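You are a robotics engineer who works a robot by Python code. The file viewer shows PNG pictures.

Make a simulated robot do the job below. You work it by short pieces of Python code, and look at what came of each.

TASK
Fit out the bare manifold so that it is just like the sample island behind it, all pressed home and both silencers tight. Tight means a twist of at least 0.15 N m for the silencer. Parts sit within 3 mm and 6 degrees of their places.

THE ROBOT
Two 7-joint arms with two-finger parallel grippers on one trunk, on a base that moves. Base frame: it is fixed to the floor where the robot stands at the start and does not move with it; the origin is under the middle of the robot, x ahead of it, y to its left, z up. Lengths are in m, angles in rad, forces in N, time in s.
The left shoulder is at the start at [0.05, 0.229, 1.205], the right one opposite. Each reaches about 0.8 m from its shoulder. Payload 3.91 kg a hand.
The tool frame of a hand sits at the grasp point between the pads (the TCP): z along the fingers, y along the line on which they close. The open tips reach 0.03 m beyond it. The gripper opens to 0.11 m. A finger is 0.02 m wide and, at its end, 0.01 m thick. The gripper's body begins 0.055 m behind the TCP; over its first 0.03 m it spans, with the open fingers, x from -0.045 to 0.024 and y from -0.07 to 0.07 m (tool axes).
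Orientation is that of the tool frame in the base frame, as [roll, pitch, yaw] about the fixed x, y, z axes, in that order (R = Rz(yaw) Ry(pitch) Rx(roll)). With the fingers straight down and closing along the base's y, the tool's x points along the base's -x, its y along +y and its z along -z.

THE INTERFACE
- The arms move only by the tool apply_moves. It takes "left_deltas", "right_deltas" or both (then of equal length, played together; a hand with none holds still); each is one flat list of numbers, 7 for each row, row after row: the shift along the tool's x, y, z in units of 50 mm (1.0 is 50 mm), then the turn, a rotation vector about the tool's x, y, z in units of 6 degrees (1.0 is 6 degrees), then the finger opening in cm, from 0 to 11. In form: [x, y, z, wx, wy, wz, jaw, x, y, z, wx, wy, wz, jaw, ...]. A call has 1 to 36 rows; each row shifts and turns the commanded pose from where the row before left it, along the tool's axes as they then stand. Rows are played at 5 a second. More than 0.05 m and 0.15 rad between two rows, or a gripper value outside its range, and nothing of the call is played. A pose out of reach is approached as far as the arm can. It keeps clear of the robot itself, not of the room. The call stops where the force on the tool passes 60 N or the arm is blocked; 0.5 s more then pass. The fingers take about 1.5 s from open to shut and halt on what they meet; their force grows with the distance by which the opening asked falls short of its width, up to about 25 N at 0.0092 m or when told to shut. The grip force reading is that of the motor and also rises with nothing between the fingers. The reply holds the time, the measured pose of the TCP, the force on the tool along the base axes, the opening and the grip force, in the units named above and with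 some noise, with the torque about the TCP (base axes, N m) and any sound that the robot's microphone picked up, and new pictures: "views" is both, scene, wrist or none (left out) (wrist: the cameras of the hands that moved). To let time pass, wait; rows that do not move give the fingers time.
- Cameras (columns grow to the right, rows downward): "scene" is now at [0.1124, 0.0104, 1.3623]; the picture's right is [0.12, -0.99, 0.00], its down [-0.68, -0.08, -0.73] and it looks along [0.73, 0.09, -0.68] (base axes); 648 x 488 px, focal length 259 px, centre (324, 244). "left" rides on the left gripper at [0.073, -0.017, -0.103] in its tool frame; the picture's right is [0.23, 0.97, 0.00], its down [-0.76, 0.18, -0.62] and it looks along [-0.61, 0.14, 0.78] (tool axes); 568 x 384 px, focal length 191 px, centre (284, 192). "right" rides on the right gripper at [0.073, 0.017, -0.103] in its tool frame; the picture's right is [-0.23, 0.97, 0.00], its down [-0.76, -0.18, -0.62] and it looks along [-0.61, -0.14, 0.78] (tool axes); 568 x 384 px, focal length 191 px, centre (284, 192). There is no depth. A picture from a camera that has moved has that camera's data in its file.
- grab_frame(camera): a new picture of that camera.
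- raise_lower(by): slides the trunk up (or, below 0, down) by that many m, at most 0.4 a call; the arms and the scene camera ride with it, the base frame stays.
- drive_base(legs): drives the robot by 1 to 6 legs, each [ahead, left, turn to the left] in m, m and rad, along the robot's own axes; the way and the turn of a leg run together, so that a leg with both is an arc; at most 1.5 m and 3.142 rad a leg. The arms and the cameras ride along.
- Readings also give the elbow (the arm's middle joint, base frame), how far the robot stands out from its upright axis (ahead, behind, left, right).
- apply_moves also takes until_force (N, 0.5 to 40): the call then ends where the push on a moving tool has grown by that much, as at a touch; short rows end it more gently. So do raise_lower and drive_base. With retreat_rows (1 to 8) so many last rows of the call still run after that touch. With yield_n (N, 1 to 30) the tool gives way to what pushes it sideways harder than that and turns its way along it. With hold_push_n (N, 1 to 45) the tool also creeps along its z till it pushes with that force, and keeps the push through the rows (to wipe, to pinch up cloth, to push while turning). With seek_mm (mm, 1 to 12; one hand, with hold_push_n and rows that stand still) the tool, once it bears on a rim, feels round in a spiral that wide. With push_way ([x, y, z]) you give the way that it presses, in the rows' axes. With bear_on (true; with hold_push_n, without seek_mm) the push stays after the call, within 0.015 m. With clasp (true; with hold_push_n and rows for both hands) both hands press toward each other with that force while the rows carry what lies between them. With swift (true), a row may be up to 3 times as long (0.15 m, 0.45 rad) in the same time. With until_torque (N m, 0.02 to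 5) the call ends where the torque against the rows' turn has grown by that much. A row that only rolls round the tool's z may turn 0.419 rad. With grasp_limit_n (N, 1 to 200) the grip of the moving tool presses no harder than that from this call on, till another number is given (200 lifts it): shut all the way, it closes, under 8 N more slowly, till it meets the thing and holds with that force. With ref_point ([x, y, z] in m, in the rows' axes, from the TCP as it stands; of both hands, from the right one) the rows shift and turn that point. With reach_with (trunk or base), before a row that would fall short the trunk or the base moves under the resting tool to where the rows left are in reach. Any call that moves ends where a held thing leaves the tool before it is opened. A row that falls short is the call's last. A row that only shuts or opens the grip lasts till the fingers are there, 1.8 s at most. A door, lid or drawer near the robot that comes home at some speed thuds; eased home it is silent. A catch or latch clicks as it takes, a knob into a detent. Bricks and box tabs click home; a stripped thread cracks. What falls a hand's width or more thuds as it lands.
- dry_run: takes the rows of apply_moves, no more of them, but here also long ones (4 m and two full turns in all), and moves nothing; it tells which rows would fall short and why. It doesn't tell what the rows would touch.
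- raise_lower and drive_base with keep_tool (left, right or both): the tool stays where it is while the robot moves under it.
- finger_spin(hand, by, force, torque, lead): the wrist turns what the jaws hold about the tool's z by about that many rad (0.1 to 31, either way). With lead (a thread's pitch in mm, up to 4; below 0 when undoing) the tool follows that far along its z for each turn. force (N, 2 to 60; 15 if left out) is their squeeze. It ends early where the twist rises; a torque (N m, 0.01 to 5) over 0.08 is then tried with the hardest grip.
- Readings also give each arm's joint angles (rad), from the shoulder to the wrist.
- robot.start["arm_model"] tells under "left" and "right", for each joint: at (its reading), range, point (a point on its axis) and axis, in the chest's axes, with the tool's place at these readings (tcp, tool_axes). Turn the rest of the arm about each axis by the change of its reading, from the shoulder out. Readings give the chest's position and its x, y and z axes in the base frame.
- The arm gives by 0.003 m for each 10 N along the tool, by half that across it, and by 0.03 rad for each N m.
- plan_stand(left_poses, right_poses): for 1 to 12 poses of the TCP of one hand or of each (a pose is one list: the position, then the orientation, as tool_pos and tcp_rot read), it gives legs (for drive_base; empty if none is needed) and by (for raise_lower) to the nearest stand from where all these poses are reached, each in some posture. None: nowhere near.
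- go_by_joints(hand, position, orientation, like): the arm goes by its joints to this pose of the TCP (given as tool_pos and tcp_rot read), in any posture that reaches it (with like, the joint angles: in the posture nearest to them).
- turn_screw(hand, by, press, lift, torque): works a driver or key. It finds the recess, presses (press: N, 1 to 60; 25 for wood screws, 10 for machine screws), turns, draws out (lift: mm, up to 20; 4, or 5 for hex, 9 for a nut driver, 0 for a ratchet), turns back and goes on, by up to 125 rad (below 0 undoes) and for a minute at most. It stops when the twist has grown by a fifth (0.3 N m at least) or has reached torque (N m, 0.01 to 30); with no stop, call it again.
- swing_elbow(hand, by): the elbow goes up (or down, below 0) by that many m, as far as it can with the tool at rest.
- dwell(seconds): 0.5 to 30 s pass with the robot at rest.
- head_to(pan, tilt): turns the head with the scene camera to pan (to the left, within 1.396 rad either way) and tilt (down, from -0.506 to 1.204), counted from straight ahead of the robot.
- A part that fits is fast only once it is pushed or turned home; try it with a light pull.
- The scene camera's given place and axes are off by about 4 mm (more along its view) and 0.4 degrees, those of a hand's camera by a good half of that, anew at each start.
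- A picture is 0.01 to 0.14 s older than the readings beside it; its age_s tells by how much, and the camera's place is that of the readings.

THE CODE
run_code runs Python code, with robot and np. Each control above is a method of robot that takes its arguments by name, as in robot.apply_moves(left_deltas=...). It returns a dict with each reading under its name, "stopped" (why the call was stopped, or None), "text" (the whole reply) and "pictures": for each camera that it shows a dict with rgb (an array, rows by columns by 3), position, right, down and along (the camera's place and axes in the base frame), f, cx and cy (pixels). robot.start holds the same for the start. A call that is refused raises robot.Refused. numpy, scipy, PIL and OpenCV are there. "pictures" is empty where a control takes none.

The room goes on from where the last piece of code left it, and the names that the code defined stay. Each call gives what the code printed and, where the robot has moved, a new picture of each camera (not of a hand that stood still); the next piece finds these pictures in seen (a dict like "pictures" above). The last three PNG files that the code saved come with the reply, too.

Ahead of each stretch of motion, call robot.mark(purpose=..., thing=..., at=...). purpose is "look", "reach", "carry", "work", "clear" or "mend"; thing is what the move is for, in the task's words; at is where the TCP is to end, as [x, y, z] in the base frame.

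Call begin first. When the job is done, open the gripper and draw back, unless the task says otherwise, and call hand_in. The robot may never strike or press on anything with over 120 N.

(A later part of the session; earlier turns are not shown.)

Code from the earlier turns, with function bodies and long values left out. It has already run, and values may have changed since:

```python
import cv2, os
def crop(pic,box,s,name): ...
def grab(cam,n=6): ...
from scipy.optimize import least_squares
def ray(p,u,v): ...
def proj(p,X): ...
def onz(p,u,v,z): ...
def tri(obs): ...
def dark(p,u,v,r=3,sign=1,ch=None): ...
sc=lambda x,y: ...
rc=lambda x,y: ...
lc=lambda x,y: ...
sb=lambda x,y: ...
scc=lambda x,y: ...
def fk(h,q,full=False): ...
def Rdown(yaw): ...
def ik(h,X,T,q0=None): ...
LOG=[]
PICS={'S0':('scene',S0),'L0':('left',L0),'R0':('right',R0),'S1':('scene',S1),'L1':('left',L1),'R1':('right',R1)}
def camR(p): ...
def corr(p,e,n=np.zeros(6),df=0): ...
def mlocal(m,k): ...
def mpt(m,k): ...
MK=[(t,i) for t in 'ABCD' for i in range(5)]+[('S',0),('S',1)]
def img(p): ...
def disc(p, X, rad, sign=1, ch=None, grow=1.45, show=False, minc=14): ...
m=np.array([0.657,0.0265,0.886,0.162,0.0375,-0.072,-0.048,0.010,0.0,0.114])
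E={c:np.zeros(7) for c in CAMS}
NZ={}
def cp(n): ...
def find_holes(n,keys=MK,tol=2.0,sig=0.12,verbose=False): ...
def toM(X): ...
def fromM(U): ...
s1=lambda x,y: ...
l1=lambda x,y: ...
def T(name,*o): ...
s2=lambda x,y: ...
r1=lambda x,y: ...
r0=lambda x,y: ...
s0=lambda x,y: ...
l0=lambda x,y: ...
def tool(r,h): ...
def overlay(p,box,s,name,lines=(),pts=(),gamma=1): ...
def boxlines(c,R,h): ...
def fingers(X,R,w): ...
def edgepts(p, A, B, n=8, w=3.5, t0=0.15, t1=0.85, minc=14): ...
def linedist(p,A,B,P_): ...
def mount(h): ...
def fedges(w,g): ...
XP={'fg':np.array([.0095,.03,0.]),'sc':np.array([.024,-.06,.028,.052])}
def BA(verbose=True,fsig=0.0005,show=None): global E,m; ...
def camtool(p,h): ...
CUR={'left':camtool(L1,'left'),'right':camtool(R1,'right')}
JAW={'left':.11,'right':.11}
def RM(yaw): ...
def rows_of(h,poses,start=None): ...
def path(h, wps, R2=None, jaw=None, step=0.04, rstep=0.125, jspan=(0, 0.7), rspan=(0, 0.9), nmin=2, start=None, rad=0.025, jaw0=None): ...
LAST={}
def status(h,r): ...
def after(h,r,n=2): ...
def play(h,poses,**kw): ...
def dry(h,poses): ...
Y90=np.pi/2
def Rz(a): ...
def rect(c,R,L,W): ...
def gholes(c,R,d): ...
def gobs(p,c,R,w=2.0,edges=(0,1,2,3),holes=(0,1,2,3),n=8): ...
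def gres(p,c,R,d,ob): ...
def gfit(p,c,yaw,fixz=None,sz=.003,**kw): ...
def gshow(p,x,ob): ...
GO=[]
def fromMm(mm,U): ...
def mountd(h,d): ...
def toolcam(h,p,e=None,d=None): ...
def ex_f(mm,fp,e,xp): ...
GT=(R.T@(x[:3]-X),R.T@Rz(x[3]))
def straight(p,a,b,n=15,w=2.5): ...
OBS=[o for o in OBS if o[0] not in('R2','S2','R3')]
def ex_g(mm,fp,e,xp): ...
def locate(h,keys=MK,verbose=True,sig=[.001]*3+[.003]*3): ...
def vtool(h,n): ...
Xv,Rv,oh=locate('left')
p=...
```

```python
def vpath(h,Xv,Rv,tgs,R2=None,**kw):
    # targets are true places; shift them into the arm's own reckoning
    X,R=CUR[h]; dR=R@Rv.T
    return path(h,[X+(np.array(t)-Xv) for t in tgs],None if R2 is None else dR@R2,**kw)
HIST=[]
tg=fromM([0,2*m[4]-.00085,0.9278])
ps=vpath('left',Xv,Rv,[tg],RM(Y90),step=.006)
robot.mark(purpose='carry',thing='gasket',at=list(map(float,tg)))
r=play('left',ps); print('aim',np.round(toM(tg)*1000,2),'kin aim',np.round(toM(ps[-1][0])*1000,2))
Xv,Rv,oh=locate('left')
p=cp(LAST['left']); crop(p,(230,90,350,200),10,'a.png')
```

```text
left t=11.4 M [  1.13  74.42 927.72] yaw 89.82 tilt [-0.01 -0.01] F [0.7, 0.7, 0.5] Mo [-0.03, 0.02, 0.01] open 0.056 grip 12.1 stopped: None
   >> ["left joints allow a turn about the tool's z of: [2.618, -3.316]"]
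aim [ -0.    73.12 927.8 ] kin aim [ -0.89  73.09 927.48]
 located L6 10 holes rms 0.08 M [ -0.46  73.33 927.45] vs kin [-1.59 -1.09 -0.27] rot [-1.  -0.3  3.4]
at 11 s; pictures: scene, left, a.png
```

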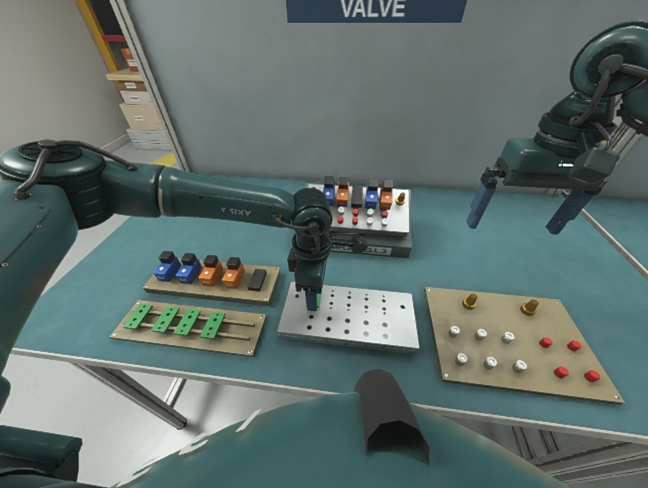

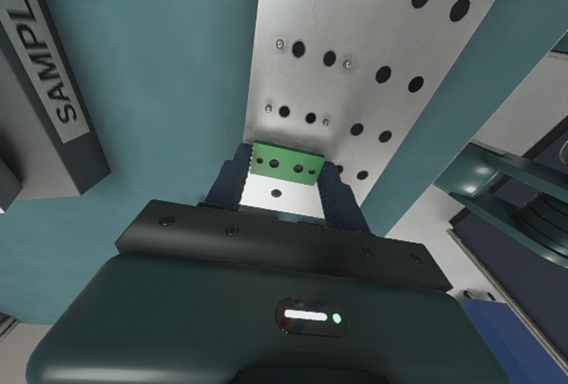

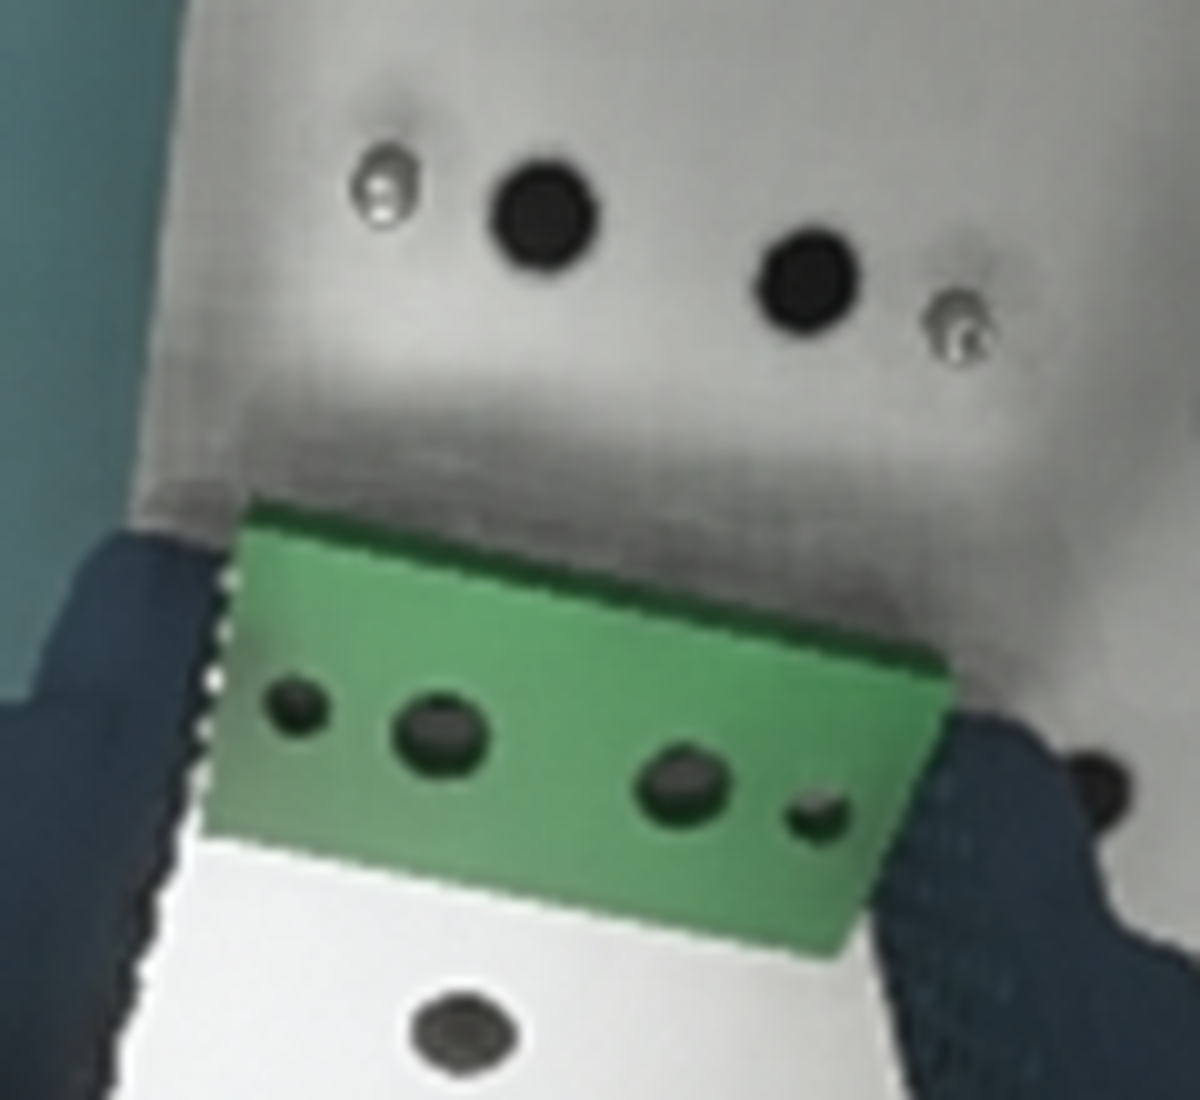

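```python
for i,n_ in enumerate(['L2','L3','L4','L5','L6']):
    r_=LOG[i+1]; p=PICS[n_][1]; X,R=camtool(p,'left'); Xr,Rr=tool(r_,'left'); x_,t_=fk('left',r_['left_joint angles'])
    Xf=np.array(r_['chest position'])*[0,0,1]+[.2202,-.0399,0]+Rz(.1595)@x_
    print(n_,'cam',np.round(toM(X)*1000,2),'read',np.round(toM(Xr)*1000,2),'fk',np.round(toM(Xf)*1000,2),'vis',np.round(toM(vtool('left',n_)[0])*1000,2),p['sd'],p['age_s'],r_['chest position'],r_['left_joint angles'])
print(np.round(toM(camtool(seen['left'],'left')[0])*1000,2))
p=grab('left',1); print(np.round(toM(camtool(p,'left')[0])*1000,2),p['age_s'])
PICS['tmp']=('left',p); NZ['tmp']=NZ['L6'].copy(); o=find_holes('tmp'); print(np.mean([a[2]-proj(cp('tmp'),mpt(m,a[1])) for a in o],0))
print(os.listdir('.'))
```

```text
L2 cam [-82.6  215.32 943.51] read [-82.06 217.16 944.5 ] fk [-81.43 217.29 946.5 ] vis [-82.6  215.32 943.51] [0. 0. 0.] 0.05 [0.2201, -0.0397, 1.2054] [1.686, 1.011, -1.958, 2.203, -1.693, 1.306, -0.38]
L3 cam [-84.51 214.44 909.48] read [-84.15 215.46 910.7 ] fk [-83.44 217.05 911.01] vis [-84.51 214.44 909.48] [0. 0. 0.] 0.051 [0.2201, -0.04, 1.2075] [1.611, 0.986, -2.011, 2.176, -1.799, 1.229, -0.349]
L4 cam [-85.02 214.36 909.04] read [-84.67 215.34 910.3 ] fk [-84.18 216.41 910.42] vis [-85.02 214.36 909.04] [0. 0. 0.] 0.036 [0.2201, -0.0399, 1.2074] [1.609, 0.986, -2.011, 2.178, -1.801, 1.227, -0.349]
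L5 cam [  0.19  74.99 938.42] read [  1.57  76.5  938.8 ] fk [  2.12  77.61 938.43] vis [  1.08  75.02 938.74] [0. 0. 0.] 0.054 [0.2202, -0.0425, 1.2004] [1.623, 0.469, -1.864, 1.758, -1.574, 1.299, -0.284]
L6 cam [  1.13  74.42 927.72] read [  1.08  73.34 928.1 ] fk [  1.36  75.67 928.  ] vis [ -0.46  73.33 927.45] [0. 0. 0.] 0.038 [0.2202, -0.0424, 1.2004] [1.604, 0.461, -1.874, 1.752, -1.595, 1.281, -0.284]
[  1.13  74.42 927.72]
[  1.13  74.42 927.72] 0.038
[-0.0039 -0.0268]
['now.json', '.link', '.new', 'a.png', '.mark', 'c.png', '.shown', 'printed.txt', 'pics', 'b.png']
at 11 s; pictures: none, as the robot has not moved
```

```python
def line(h,d,n,jaw=None,R2=None):
    X,R=CUR[h]; j=JAW[h] if jaw is None else jaw; return [(X+np.array(d)*(i+1)/n,R,j) for i in range(n)]
tg=fromM([-.0002,2*m[4]-.00085,0.919])
robot.mark(purpose='work',thing='gasket',at=list(map(float,tg)))
r=play('left',line('left',tg-Xv,6),until_force=5)
Xv,Rv,oh=locate('left')
p=cp(LAST['left']); x,ob=gfit(p,Xv+Rv@GT[0],m[3],edges=(0,2),holes=(1,2)); gshow(p,x,ob); print('in tool',Rv.T@(x[:3]-Xv)*1000)
crop(p,(230,90,350,200),10,'a.png')
```

```text
left t=13.4 M [  1.23  74.95 921.87] yaw 89.89 tilt [-0.06 -0.02] F [-1.3, -0.3, 0.4] Mo [0.01, -0.02, 0.0] open 0.056 grip 12.0 stopped: stopped in row 6 (left hand): the force on the tool changed by as much as was asked; the commanded pose now lies on the row's line, as far along as the tool got
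   >> ["left joints allow a turn about the tool's z of: [2.618, -3.316]", "stopped in row 6 (left hand): the force on the tool changed by as much as was asked; the commanded pose now lies on the row's line, as far along as the tool got"]
 located L7 10 holes rms 0.07 M [  0.52  73.17 921.99] vs kin [-0.71 -1.78  0.12] rot [-0.5 -0.6  2.5]
  M [  0.42  74.82 893.01] yaw -0.19 edges [-0.1, -0.06] holes [([0.34, 0.05], np.float64(7.3)), ([-0.12, -0.17], np.float64(7.2))]
in tool [-1.6871  0.1349 28.9819]
at 13 s; pictures: scene, left, a.png
```

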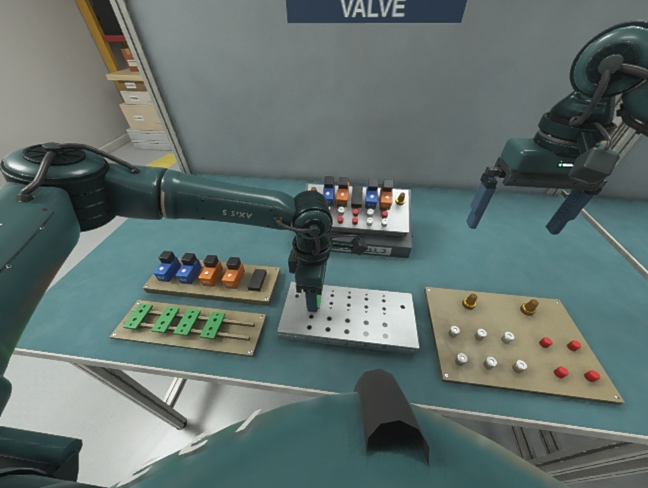

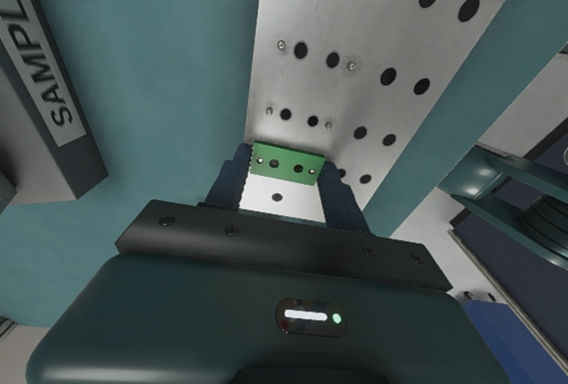

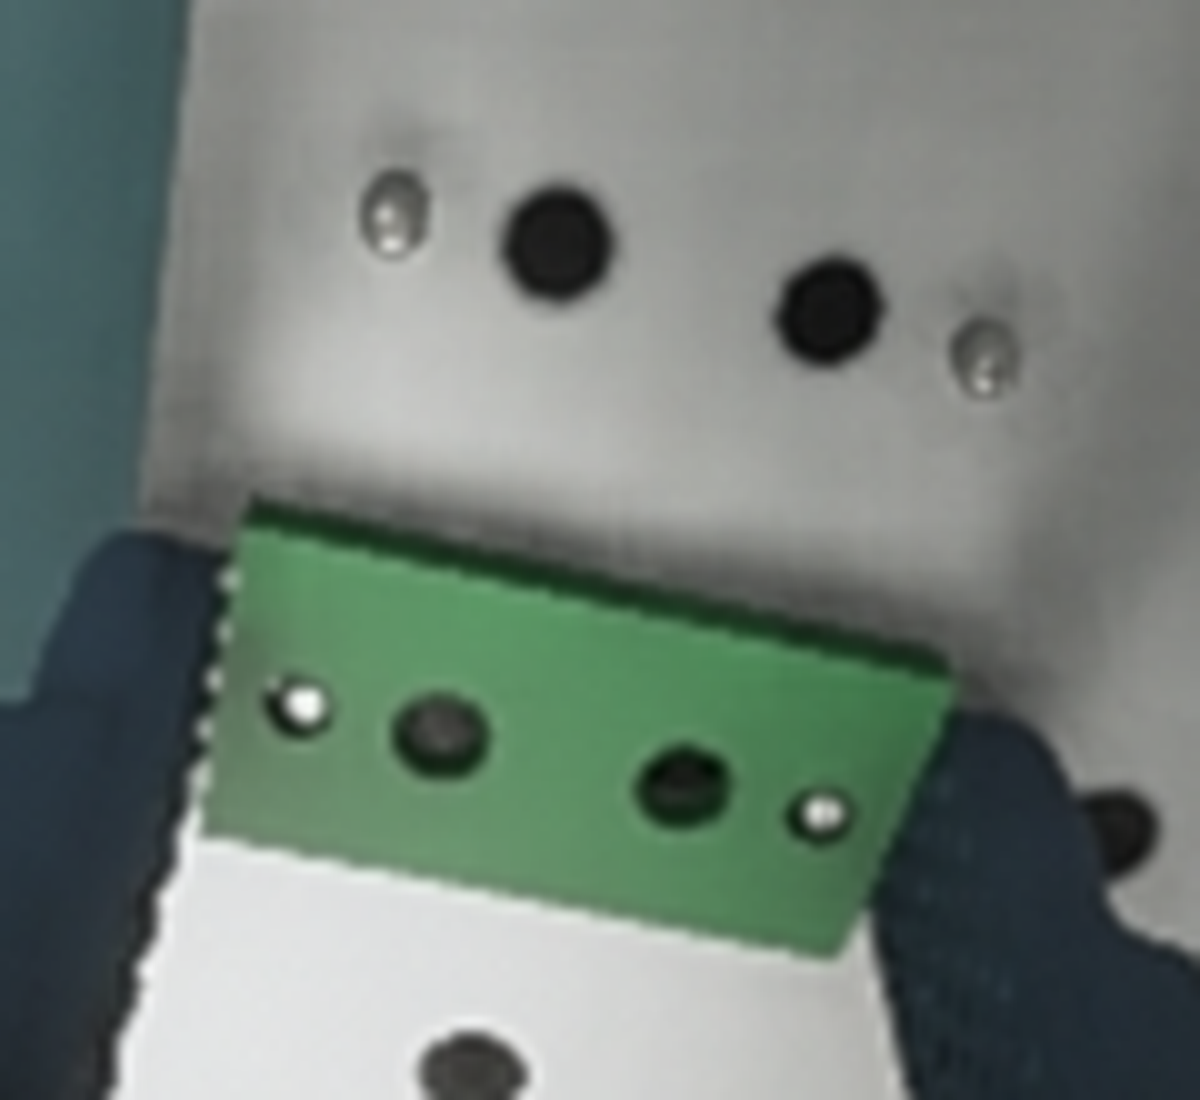

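```python
robot.mark(purpose='work',thing='gasket',at=list(map(float,tg)))
r=play('left',line('left',[0,0,0],4),hold_push_n=8)
print(r['text'][-600:])
Xv,Rv,oh=locate('left')
p=cp(LAST['left']); crop(p,(230,90,350,200),10,'a.png')
```

```text
left t=14.4 M [ -0.22  74.66 921.65] yaw 90.02 tilt [-0.32  0.06] F [0.6, 1.3, 8.5] Mo [0.06, -0.05, -0.02] open 0.056 grip 11.7 stopped: None
   >> ["left joints allow a turn about the tool's z of: [2.618, -3.316]"]
0.3, 0.4, -0.5]
right_mean force: [-0.1, 0.28, -0.26]
right_moment: [-0.01, 0.03, 0.04]
right_opening: 0.1097
right_finger_force: 0.0
right_joint angles: [1.597, 0.84, -1.239, 1.728, -1.496, 1.913, -2.236]
right_elbow: [0.5562, -0.4407, 1.2121]
left joints allow a turn about the tool's z of: [2.618, -3.316]
trunk travel left (down, up): [-0.42, 0.083]
robot x, y, heading: [0.2202, -0.0399, 0.161]
stands out: [0.508, 0.295, 0.413, 0.517]
chest position: [0.2197, -0.0425, 1.2004]
chest axes: [[0.9873, 0.1588, 0.0005], [-0.1588, 0.9873, 0.0], [-0.0005, -0.0001, 1.0]]
head pan, tilt: [0.124, 0.75]
 located L8 10 holes rms 0.07 M [  0.03  72.95 921.86] vs kin [ 0.25 -1.7   0.21] rot [-0.  -0.4  1.4]
at 14 s; pictures: scene, a.png
```

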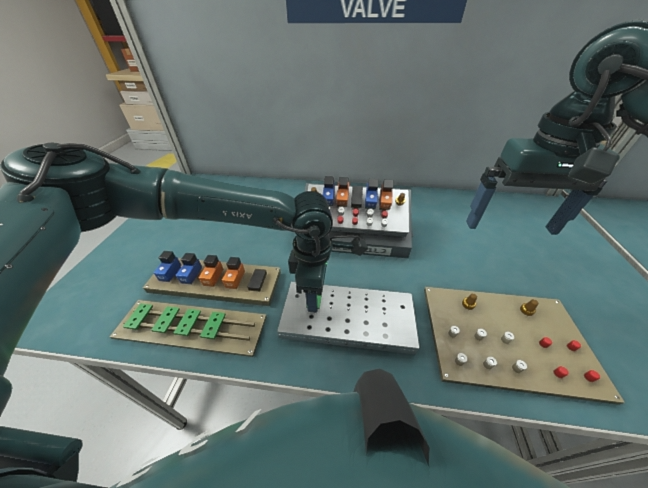

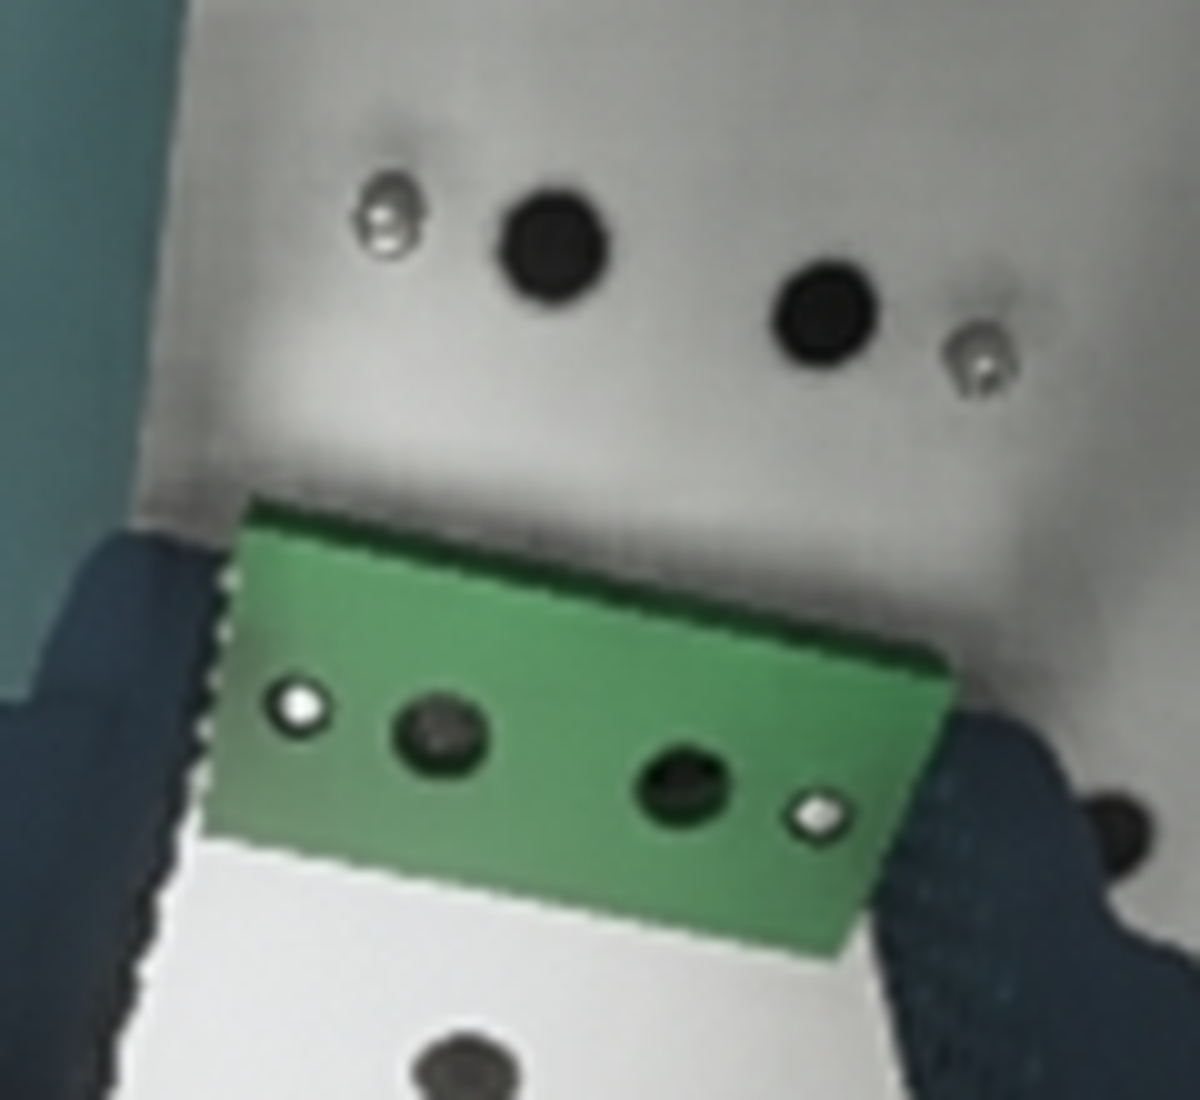

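```python
def play2(h,poses,**kw):
    r=robot.apply_moves(**{h+'_deltas':rows_of(h,poses)},**kw); JAW[h]=poses[-1][2]; after(h,r); return r
def release_to(h,jaw,wps,thing,nxt,jaw2=None,R2=None,up=None,**kw):
    X,R=CUR[h]
    robot.mark(purpose='clear',thing=thing,at=list(map(float,X)))
    r=robot.apply_moves(**{h+'_deltas':rows_of(h,[(X,R,jaw)])}); JAW[h]=jaw; n=after(h,r)
    robot.mark(purpose='reach',thing=nxt,at=list(map(float,wps[-1])))
    ps=path(h,wps,R2,jaw=jaw2,**kw); return n,play(h,ps)
def gpos(i): return fromM([XP['gu'][i],XP['gv'][i],XP['gz'][0]])
def to_gasket(i):
    u0=toM(CUR['left'][0]); g=toM(gpos(i))
    n,r=release_to('left',.067,[fromM([u0[0],u0[1],.955]),fromM([-.06,.16,.958]),fromM([g[0],g[1],.95]),fromM([g[0],g[1],.925])],'gasket','gasket',R2=RM(Y90),rad=.03)
    return n
def look_gasket(i):
    p=cp(LAST['left']); x,ob=gfit(p,gpos(i),m[3],sz=.0004); gshow(p,x,ob); return x
nrel=to_gasket(1)
x=look_gasket(1)
crop(cp(nrel),(230,90,350,200),8,'a.png')
```

```text
left t=15.4 M [  0.71  72.52 922.44] yaw 89.96 tilt [-0.2   0.17] F [-0.8, 1.1, -0.9] Mo [-0.01, -0.01, -0.01] open 0.0668 grip 0.0 stopped: None
   >> ["left joints allow a turn about the tool's z of: [2.618, -3.316]"]
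left t=17.6 M [-84.29 273.11 919.99] yaw 89.92 tilt [ 0.26 -0.05] F [0.8, 0.9, -0.4] Mo [0.01, 0.05, 0.0] open 0.0668 grip 0.0 stopped: None
   >> ["left joints allow a turn about the tool's z of: [2.443, -3.491]"]
  M [-84.16 271.63 881.9 ] yaw -0.14 edges [-0.17, 0.03, 0.23, 0.11] holes [([0.03, -0.32], np.float64(5.0)), ([-0.01, -0.18], np.float64(7.3)), ([0.04, -0.26], np.float64(7.1)), ([-0.01, -0.22], np.float64(4.9))]
at 18 s; pictures: scene, left, a.png
```

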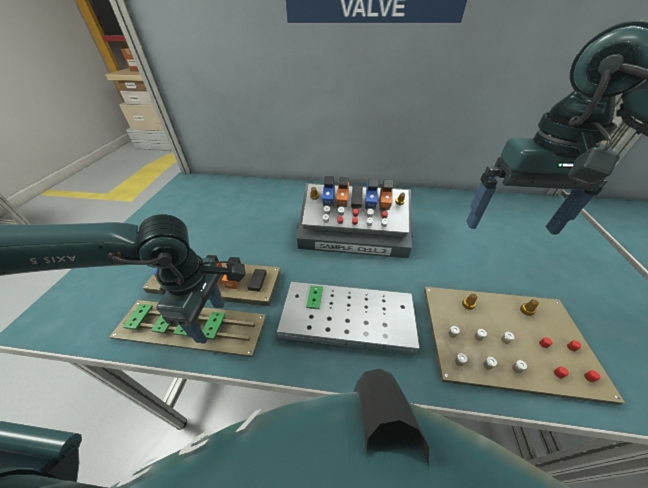

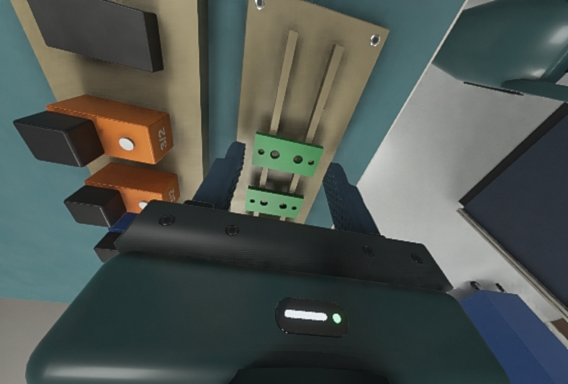

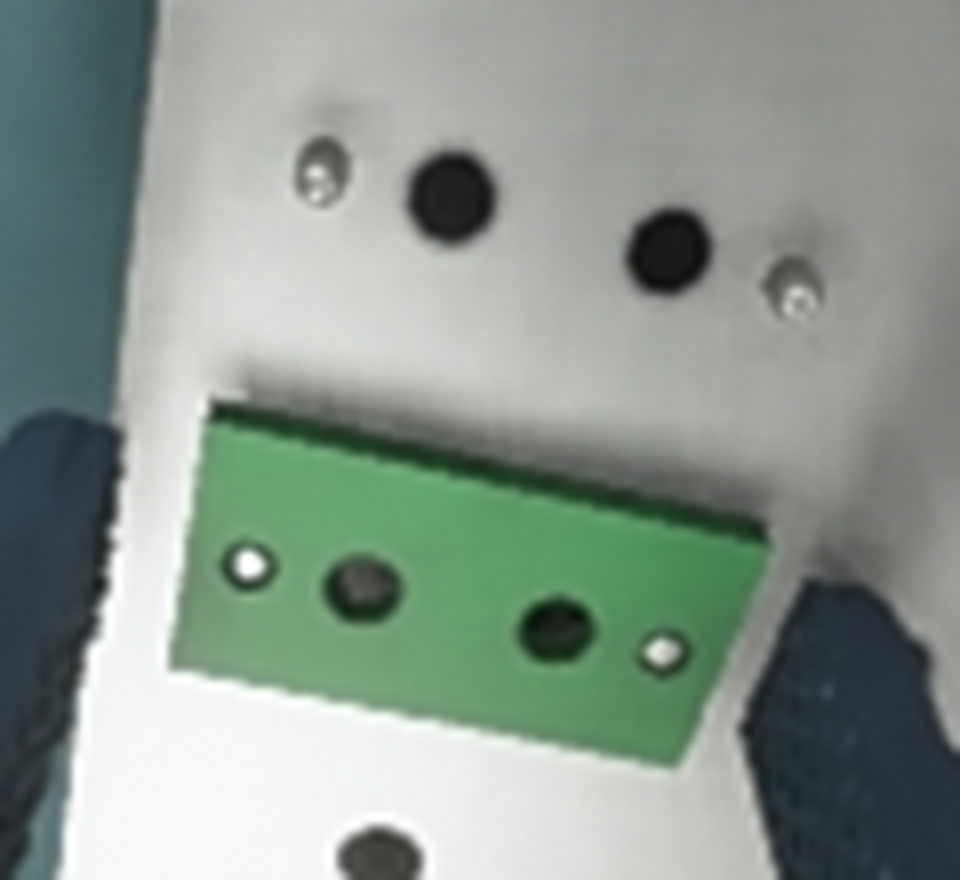

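```python
def pick_gasket(i):
    X,R=CUR['left']; p=cp(LAST['left']); x,ob=gfit(p,gpos(i),m[3],sz=.001); gshow(p,x,ob)
    tg=x[:3]+[0,0,.0265]; R2=Rdown(x[3]+Y90)
    ps=path('left',[tg],R2,step=.012,jaw=.065); ps.append((ps[-1][0],ps[-1][1],0.0))
    robot.mark(purpose='reach',thing='gasket',at=list(map(float,tg)))
    r=play('left',ps,grasp_limit_n=14)
    return held_gasket()
def held_gasket():
    X,R=vtool('left',LAST['left']); p=cp(LAST['left']); x,ob=gfit(p,X+R@[-.0003,0,.0268],m[3],edges=(0,2)); gshow(p,x,ob); t=R.T@(x[:3]-X); print('in tool',t*1000); return t
gt=pick_gasket(1)
crop(cp(LAST['left']),(230,110,350,200),8,'a.png')
```

```text
M [-84.14 271.57 882.03] yaw -0.17 edges [-0.19, 0.01, 0.21, 0.08] holes [([0.01, -0.35], np.float64(5.0)), ([-0.02, -0.2], np.float64(7.3)), ([0.05, -0.26], np.float64(7.1)), ([0.01, -0.21], np.float64(4.9))]
left t=19.1 M [-83.68 270.69 909.42] yaw 89.44 tilt [0.15 0.1 ] F [0.8, 0.4, 0.4] Mo [0.02, -0.03, -0.02] open 0.056 grip 13.1 stopped: None
   >> ["left joints allow a turn about the tool's z of: [2.443, -3.491]"]
  M [-83.75 271.24 882.37] yaw -0.45 edges [-0.14, 0.32] holes [([-0.06, -0.28], np.float64(5.0)), ([0.09, -0.24], np.float64(7.3)), ([0.17, -0.42], np.float64(7.1)), ([-0.05, -0.23], np.float64(5.0))]
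in tool [-0.4858  0.0144 27.0546]
at 19 s; pictures: scene, left, a.png
```

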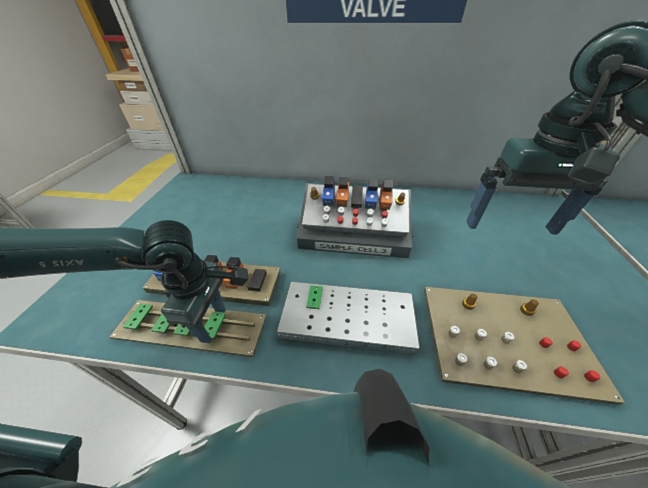

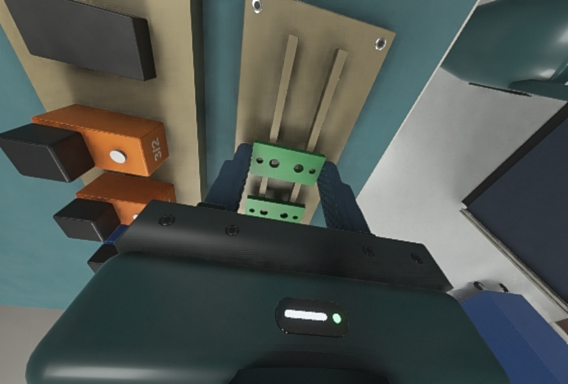

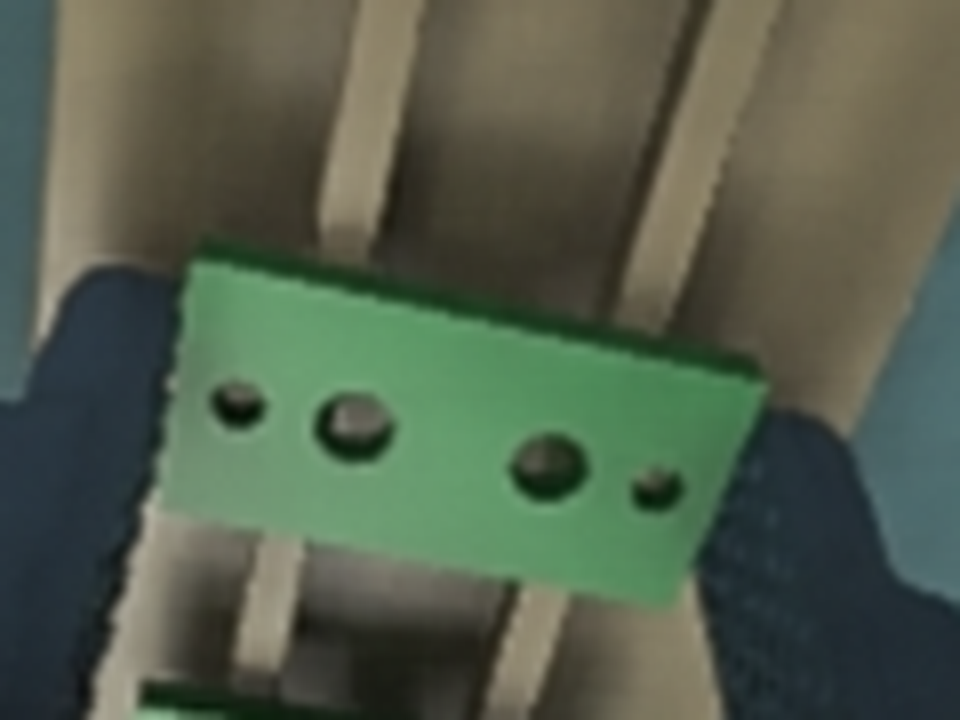

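```python
def carry_gasket(st,gt):
    u0=toM(CUR['left'][0]); v=(2-st)*m[4]+gt[0]; tg=fromM([0,v,.9335])
    ps=path('left',[fromM([u0[0],u0[1],.945]),fromM([-.06,.17,.955]),fromM([0,v,.955]),tg] if u0[1]>.3 else [fromM([u0[0],u0[1],.95]),fromM([0,v,.955]),tg],RM(Y90),rad=.025)
    robot.mark(purpose='carry',thing='gasket',at=list(map(float,tg)))
    play('left',ps); print('aim',np.round(toM(tg)*1000,2))
    keys=[k for k in MK if not(k[0] in'CD' and k[1]<=st)]
    return locate('left',keys)
def seat_gasket(st,gt,Xv,Rv):
    v=(2-st)*m[4]+gt[0]+.0001; zs=.8945+gt[2]
    tg=fromM([0,v,zs+.0065])
    ps=vpath('left',Xv,Rv,[tg],RM(Y90),step=.004); X,R,j=ps[-1]
    ps+=[(X+[0,0,-.0015*k],R,j) for k in range(1,7)]+[(X+[0,0,-.009],R,j)]
    robot.mark(purpose='work',thing='gasket',at=list(map(float,fromM([0,v,zs]))))
    r=play('left',ps,until_force=6)
    keys=[k for k in MK if not(k[0] in'CD' and k[1]<=st)]
    Xv,Rv,oh=locate('left',keys); print('expected seat z %.1f v %.2f'%(zs*1000,v*1000))
    crop(cp(LAST['left']),(230,90,350,200),8,'a.png'); return Xv,Rv
Xv,Rv,oh=carry_gasket(1,gt); held_gasket()
```

```text
left t=21.5 M [ -0.59  34.87 934.48] yaw 89.99 tilt [ 0.   -0.38] F [0.3, -0.7, -0.1] Mo [0.01, 0.03, 0.0] open 0.056 grip 12.5 stopped: None
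   >> ["left joints allow a turn about the tool's z of: [2.618, -3.142]"]
aim [  0.   36.5 933.5]
 located L12 9 holes rms 0.03 M [ -1.15  35.01 933.98] vs kin [-0.56  0.15 -0.5 ] rot [-0.5 -1.4  2.2]
  M [ -1.47  37.74 901.72] yaw -0.11 edges [-0.27, -0.25] holes [([1.17, 0.06], np.float64(5.2)), ([1.01, -0.02], np.float64(7.9)), ([0.02, -0.18], np.float64(8.0)), ([-0.46, -0.06], np.float64(5.5))]
in tool [-2.9628  0.3268 32.2414]
at 22 s; pictures: scene, left
```

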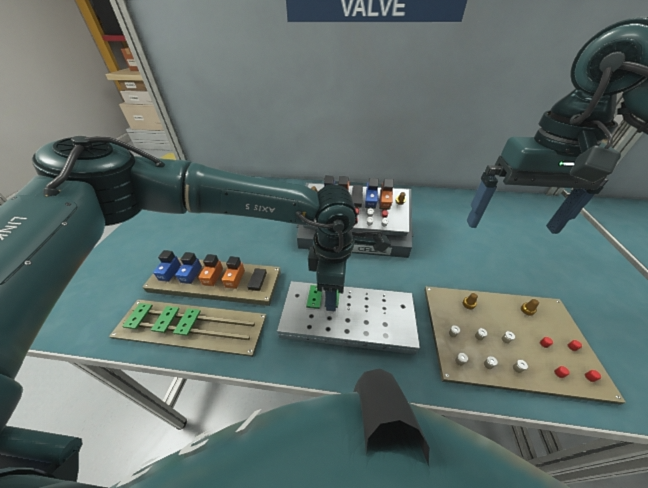

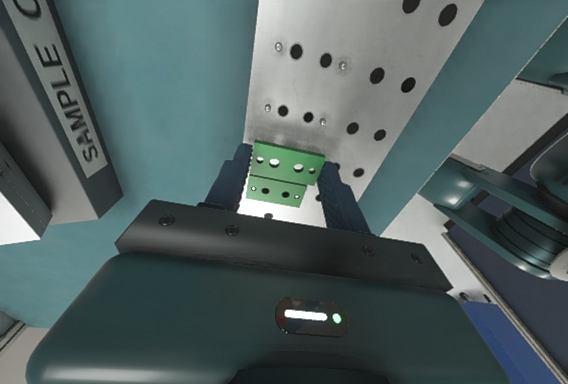

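```python
def show_held(t,name='b.png'):
    X,R=vtool('left',LAST['left']); c=X+R@t; Rg=R@Rdown(Y90).T; d=XP['gd']
    overlay(cp(LAST['left']),(235,120,345,215),10,name,[np.array(e) for e in rect(c,Rg,d[0],d[1])],gholes(c,Rg,d))
show_held(gt)
```

```text
at 22 s; pictures: b.png
```

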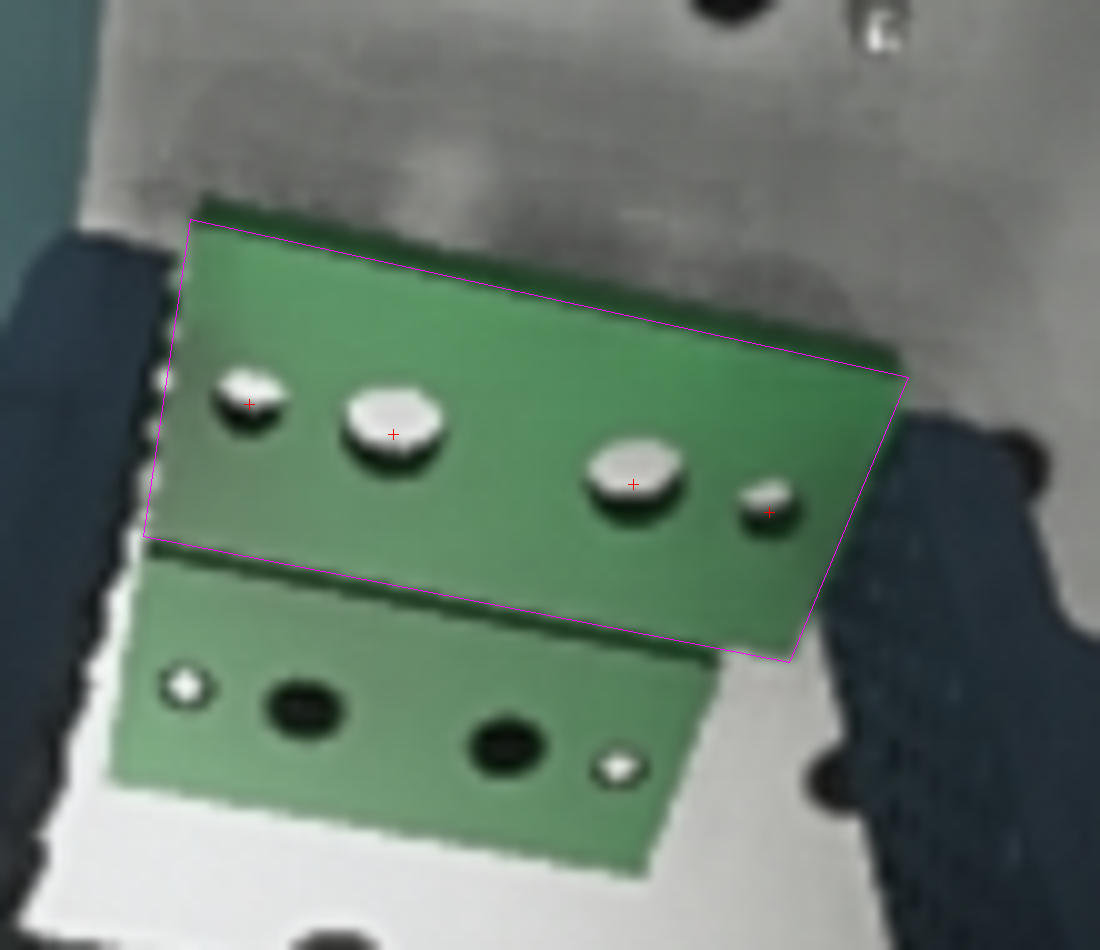

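```python
Xv,Rv=seat_gasket(1,gt,Xv,Rv)
```

```text
left t=23.5 M [  1.8   38.04 922.6 ] yaw 90.00 tilt [0.17 0.07] F [-3.7, 0.0, 4.1] Mo [-0.02, 0.05, 0.02] open 0.056 grip 12.8 stopped: None
   >> ["left joints allow a turn about the tool's z of: [2.618, -3.142]"]
 located L13 9 holes rms 0.04 M [  0.69  36.91 921.23] vs kin [-1.11 -1.13 -1.38] rot [-2.4  0.3  1.9]
expected seat z 921.6 v 36.60
at 24 s; pictures: scene, left, a.png
```

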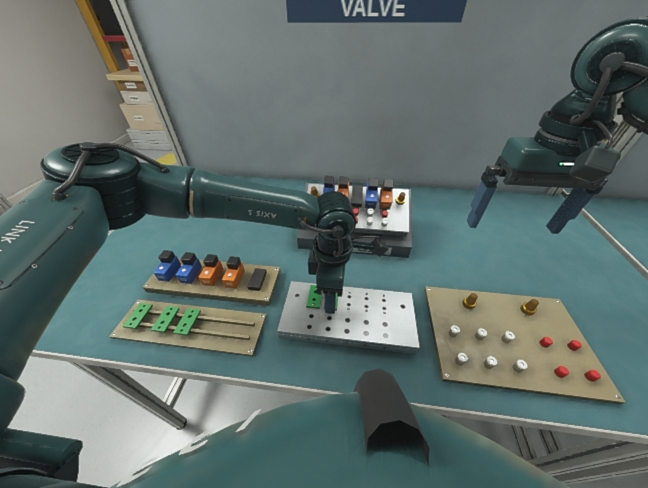

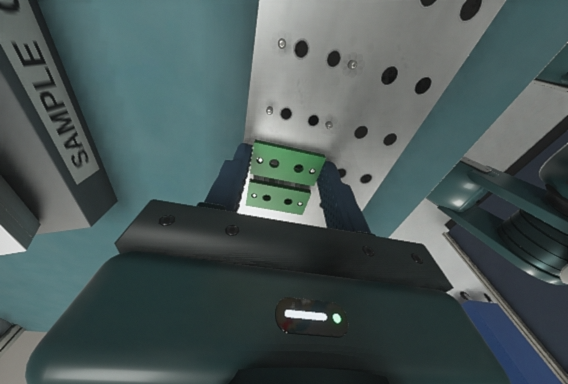

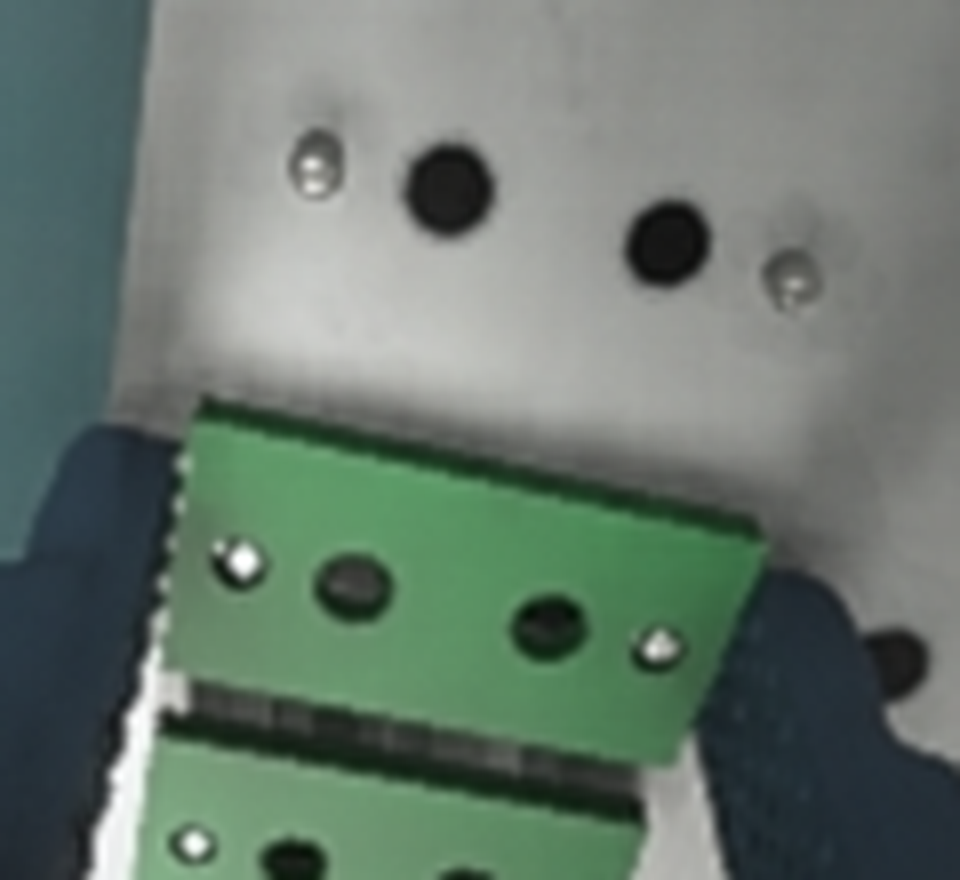

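```python
def to_gasket(i):
    u0=toM(CUR['left'][0]); g=toM(gpos(i))
    n,r=release_to('left',.067,[fromM([u0[0],u0[1],.955]),fromM([-.07,.17,.958]),fromM([g[0],g[1],.952]),fromM([g[0],g[1],.927])],'gasket','gasket',R2=RM(Y90),rad=.03)
    crop(cp(n),(230,90,350,200),7,'a.png'); print('aim',np.round(g*1000,1))
to_gasket(2); x=look_gasket(2)
```

```text
left t=24.6 M [  1.86  38.11 922.54] yaw 90.05 tilt [0.11 0.13] F [0.3, -0.7, -0.9] Mo [0.0, -0.01, -0.01] open 0.0667 grip 0.2 stopped: None
   >> ["left joints allow a turn about the tool's z of: [2.618, -3.142]"]
left t=27.4 M [-86.03 325.28 923.37] yaw 89.99 tilt [0.08 0.01] F [-0.5, 0.5, -0.6] Mo [-0.01, -0.02, -0.01] open 0.0667 grip 0.0 stopped: None
   >> ["left joints allow a turn about the tool's z of: [2.269, -3.665]"]
aim [-84.6 325.1 881.6]
  M [-84.72 326.05 882.5 ] yaw 0.01 edges [-0.15, 0.06, 0.4, 0.17] holes [([0.11, -0.2], np.float64(5.1)), ([0.1, -0.24], np.float64(7.1)), ([-0.02, -0.34], np.float64(7.0)), ([-0.15, -0.42], np.float64(4.9))]
at 27 s; pictures: scene, left, a.png
```

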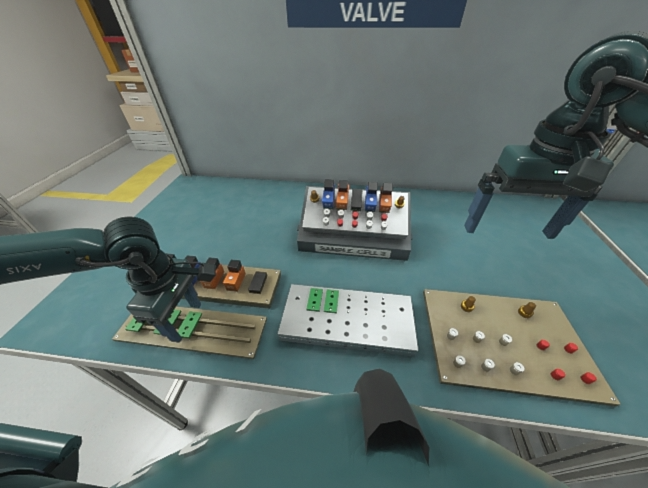

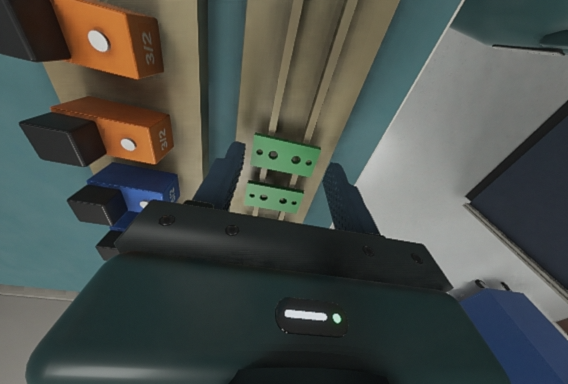

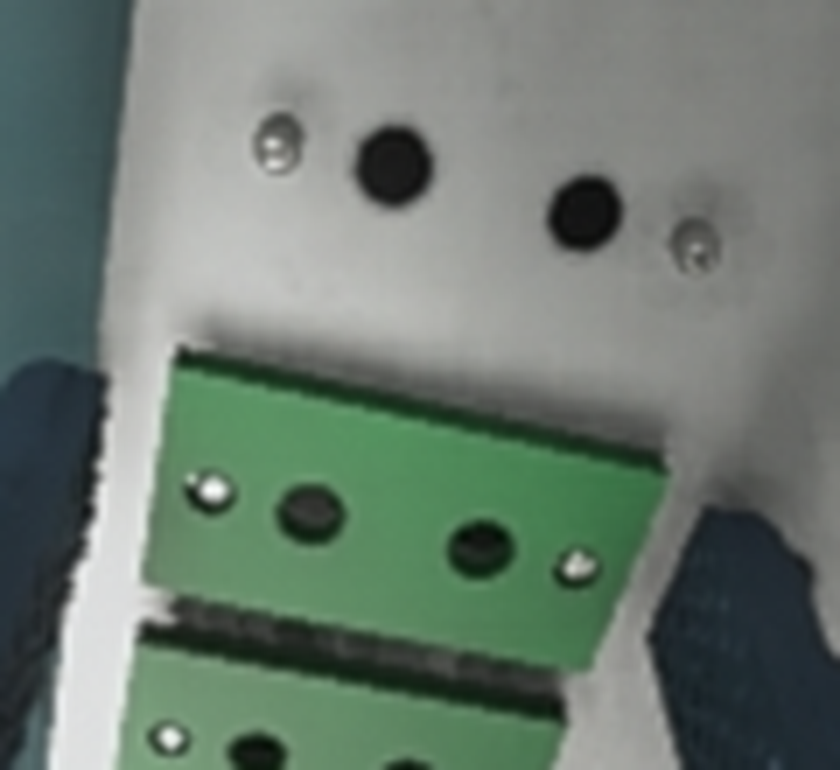

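```python
gt=pick_gasket(2)
assert 0.055<LOG[-1]['left_opening']<0.0575 and 0.025<gt[2]<0.0282
Xv,Rv,oh=carry_gasket(2,gt); show_held(gt)
```

```text
M [-84.67 325.81 883.01] yaw -0.06 edges [-0.18, -0.04, 0.34, 0.03] holes [([0.04, -0.27], np.float64(5.1)), ([0.06, -0.29], np.float64(7.1)), ([0.01, -0.35], np.float64(7.0)), ([-0.08, -0.41], np.float64(4.9))]
left t=28.9 M [-83.27 325.82 908.79] yaw 89.94 tilt [-0.08 -0.09] F [-0.1, -0.1, 0.1] Mo [0.03, 0.01, 0.02] open 0.056 grip 12.6 stopped: None
   >> ["left joints allow a turn about the tool's z of: [2.269, -3.665]"]
  M [-83.26 326.4  881.53] yaw 0.13 edges [-0.12, 0.32] holes [([-0.0, -0.17], np.float64(5.0)), ([0.0, -0.3], np.float64(7.4)), ([0.14, -0.5], np.float64(6.9)), ([-0.02, -0.43], np.float64(4.9))]
in tool [-0.6266  0.0146 27.2518]
left t=31.9 M [  1.18   1.55 933.98] yaw 89.92 tilt [ 0.11 -0.09] F [0.0, 0.3, -0.6] Mo [-0.02, 0.0, -0.01] open 0.056 grip 12.3 stopped: None
   >> ["left joints allow a turn about the tool's z of: [2.793, -3.142]"]
aim [ -0.    -0.63 933.5 ]
 located L17 9 holes rms 0.04 M [  0.44  -0.42 933.04] vs kin [-0.75 -1.97 -0.94] rot [-1.7 -1.9  3.8]
at 32 s; pictures: scene, left, b.png
```

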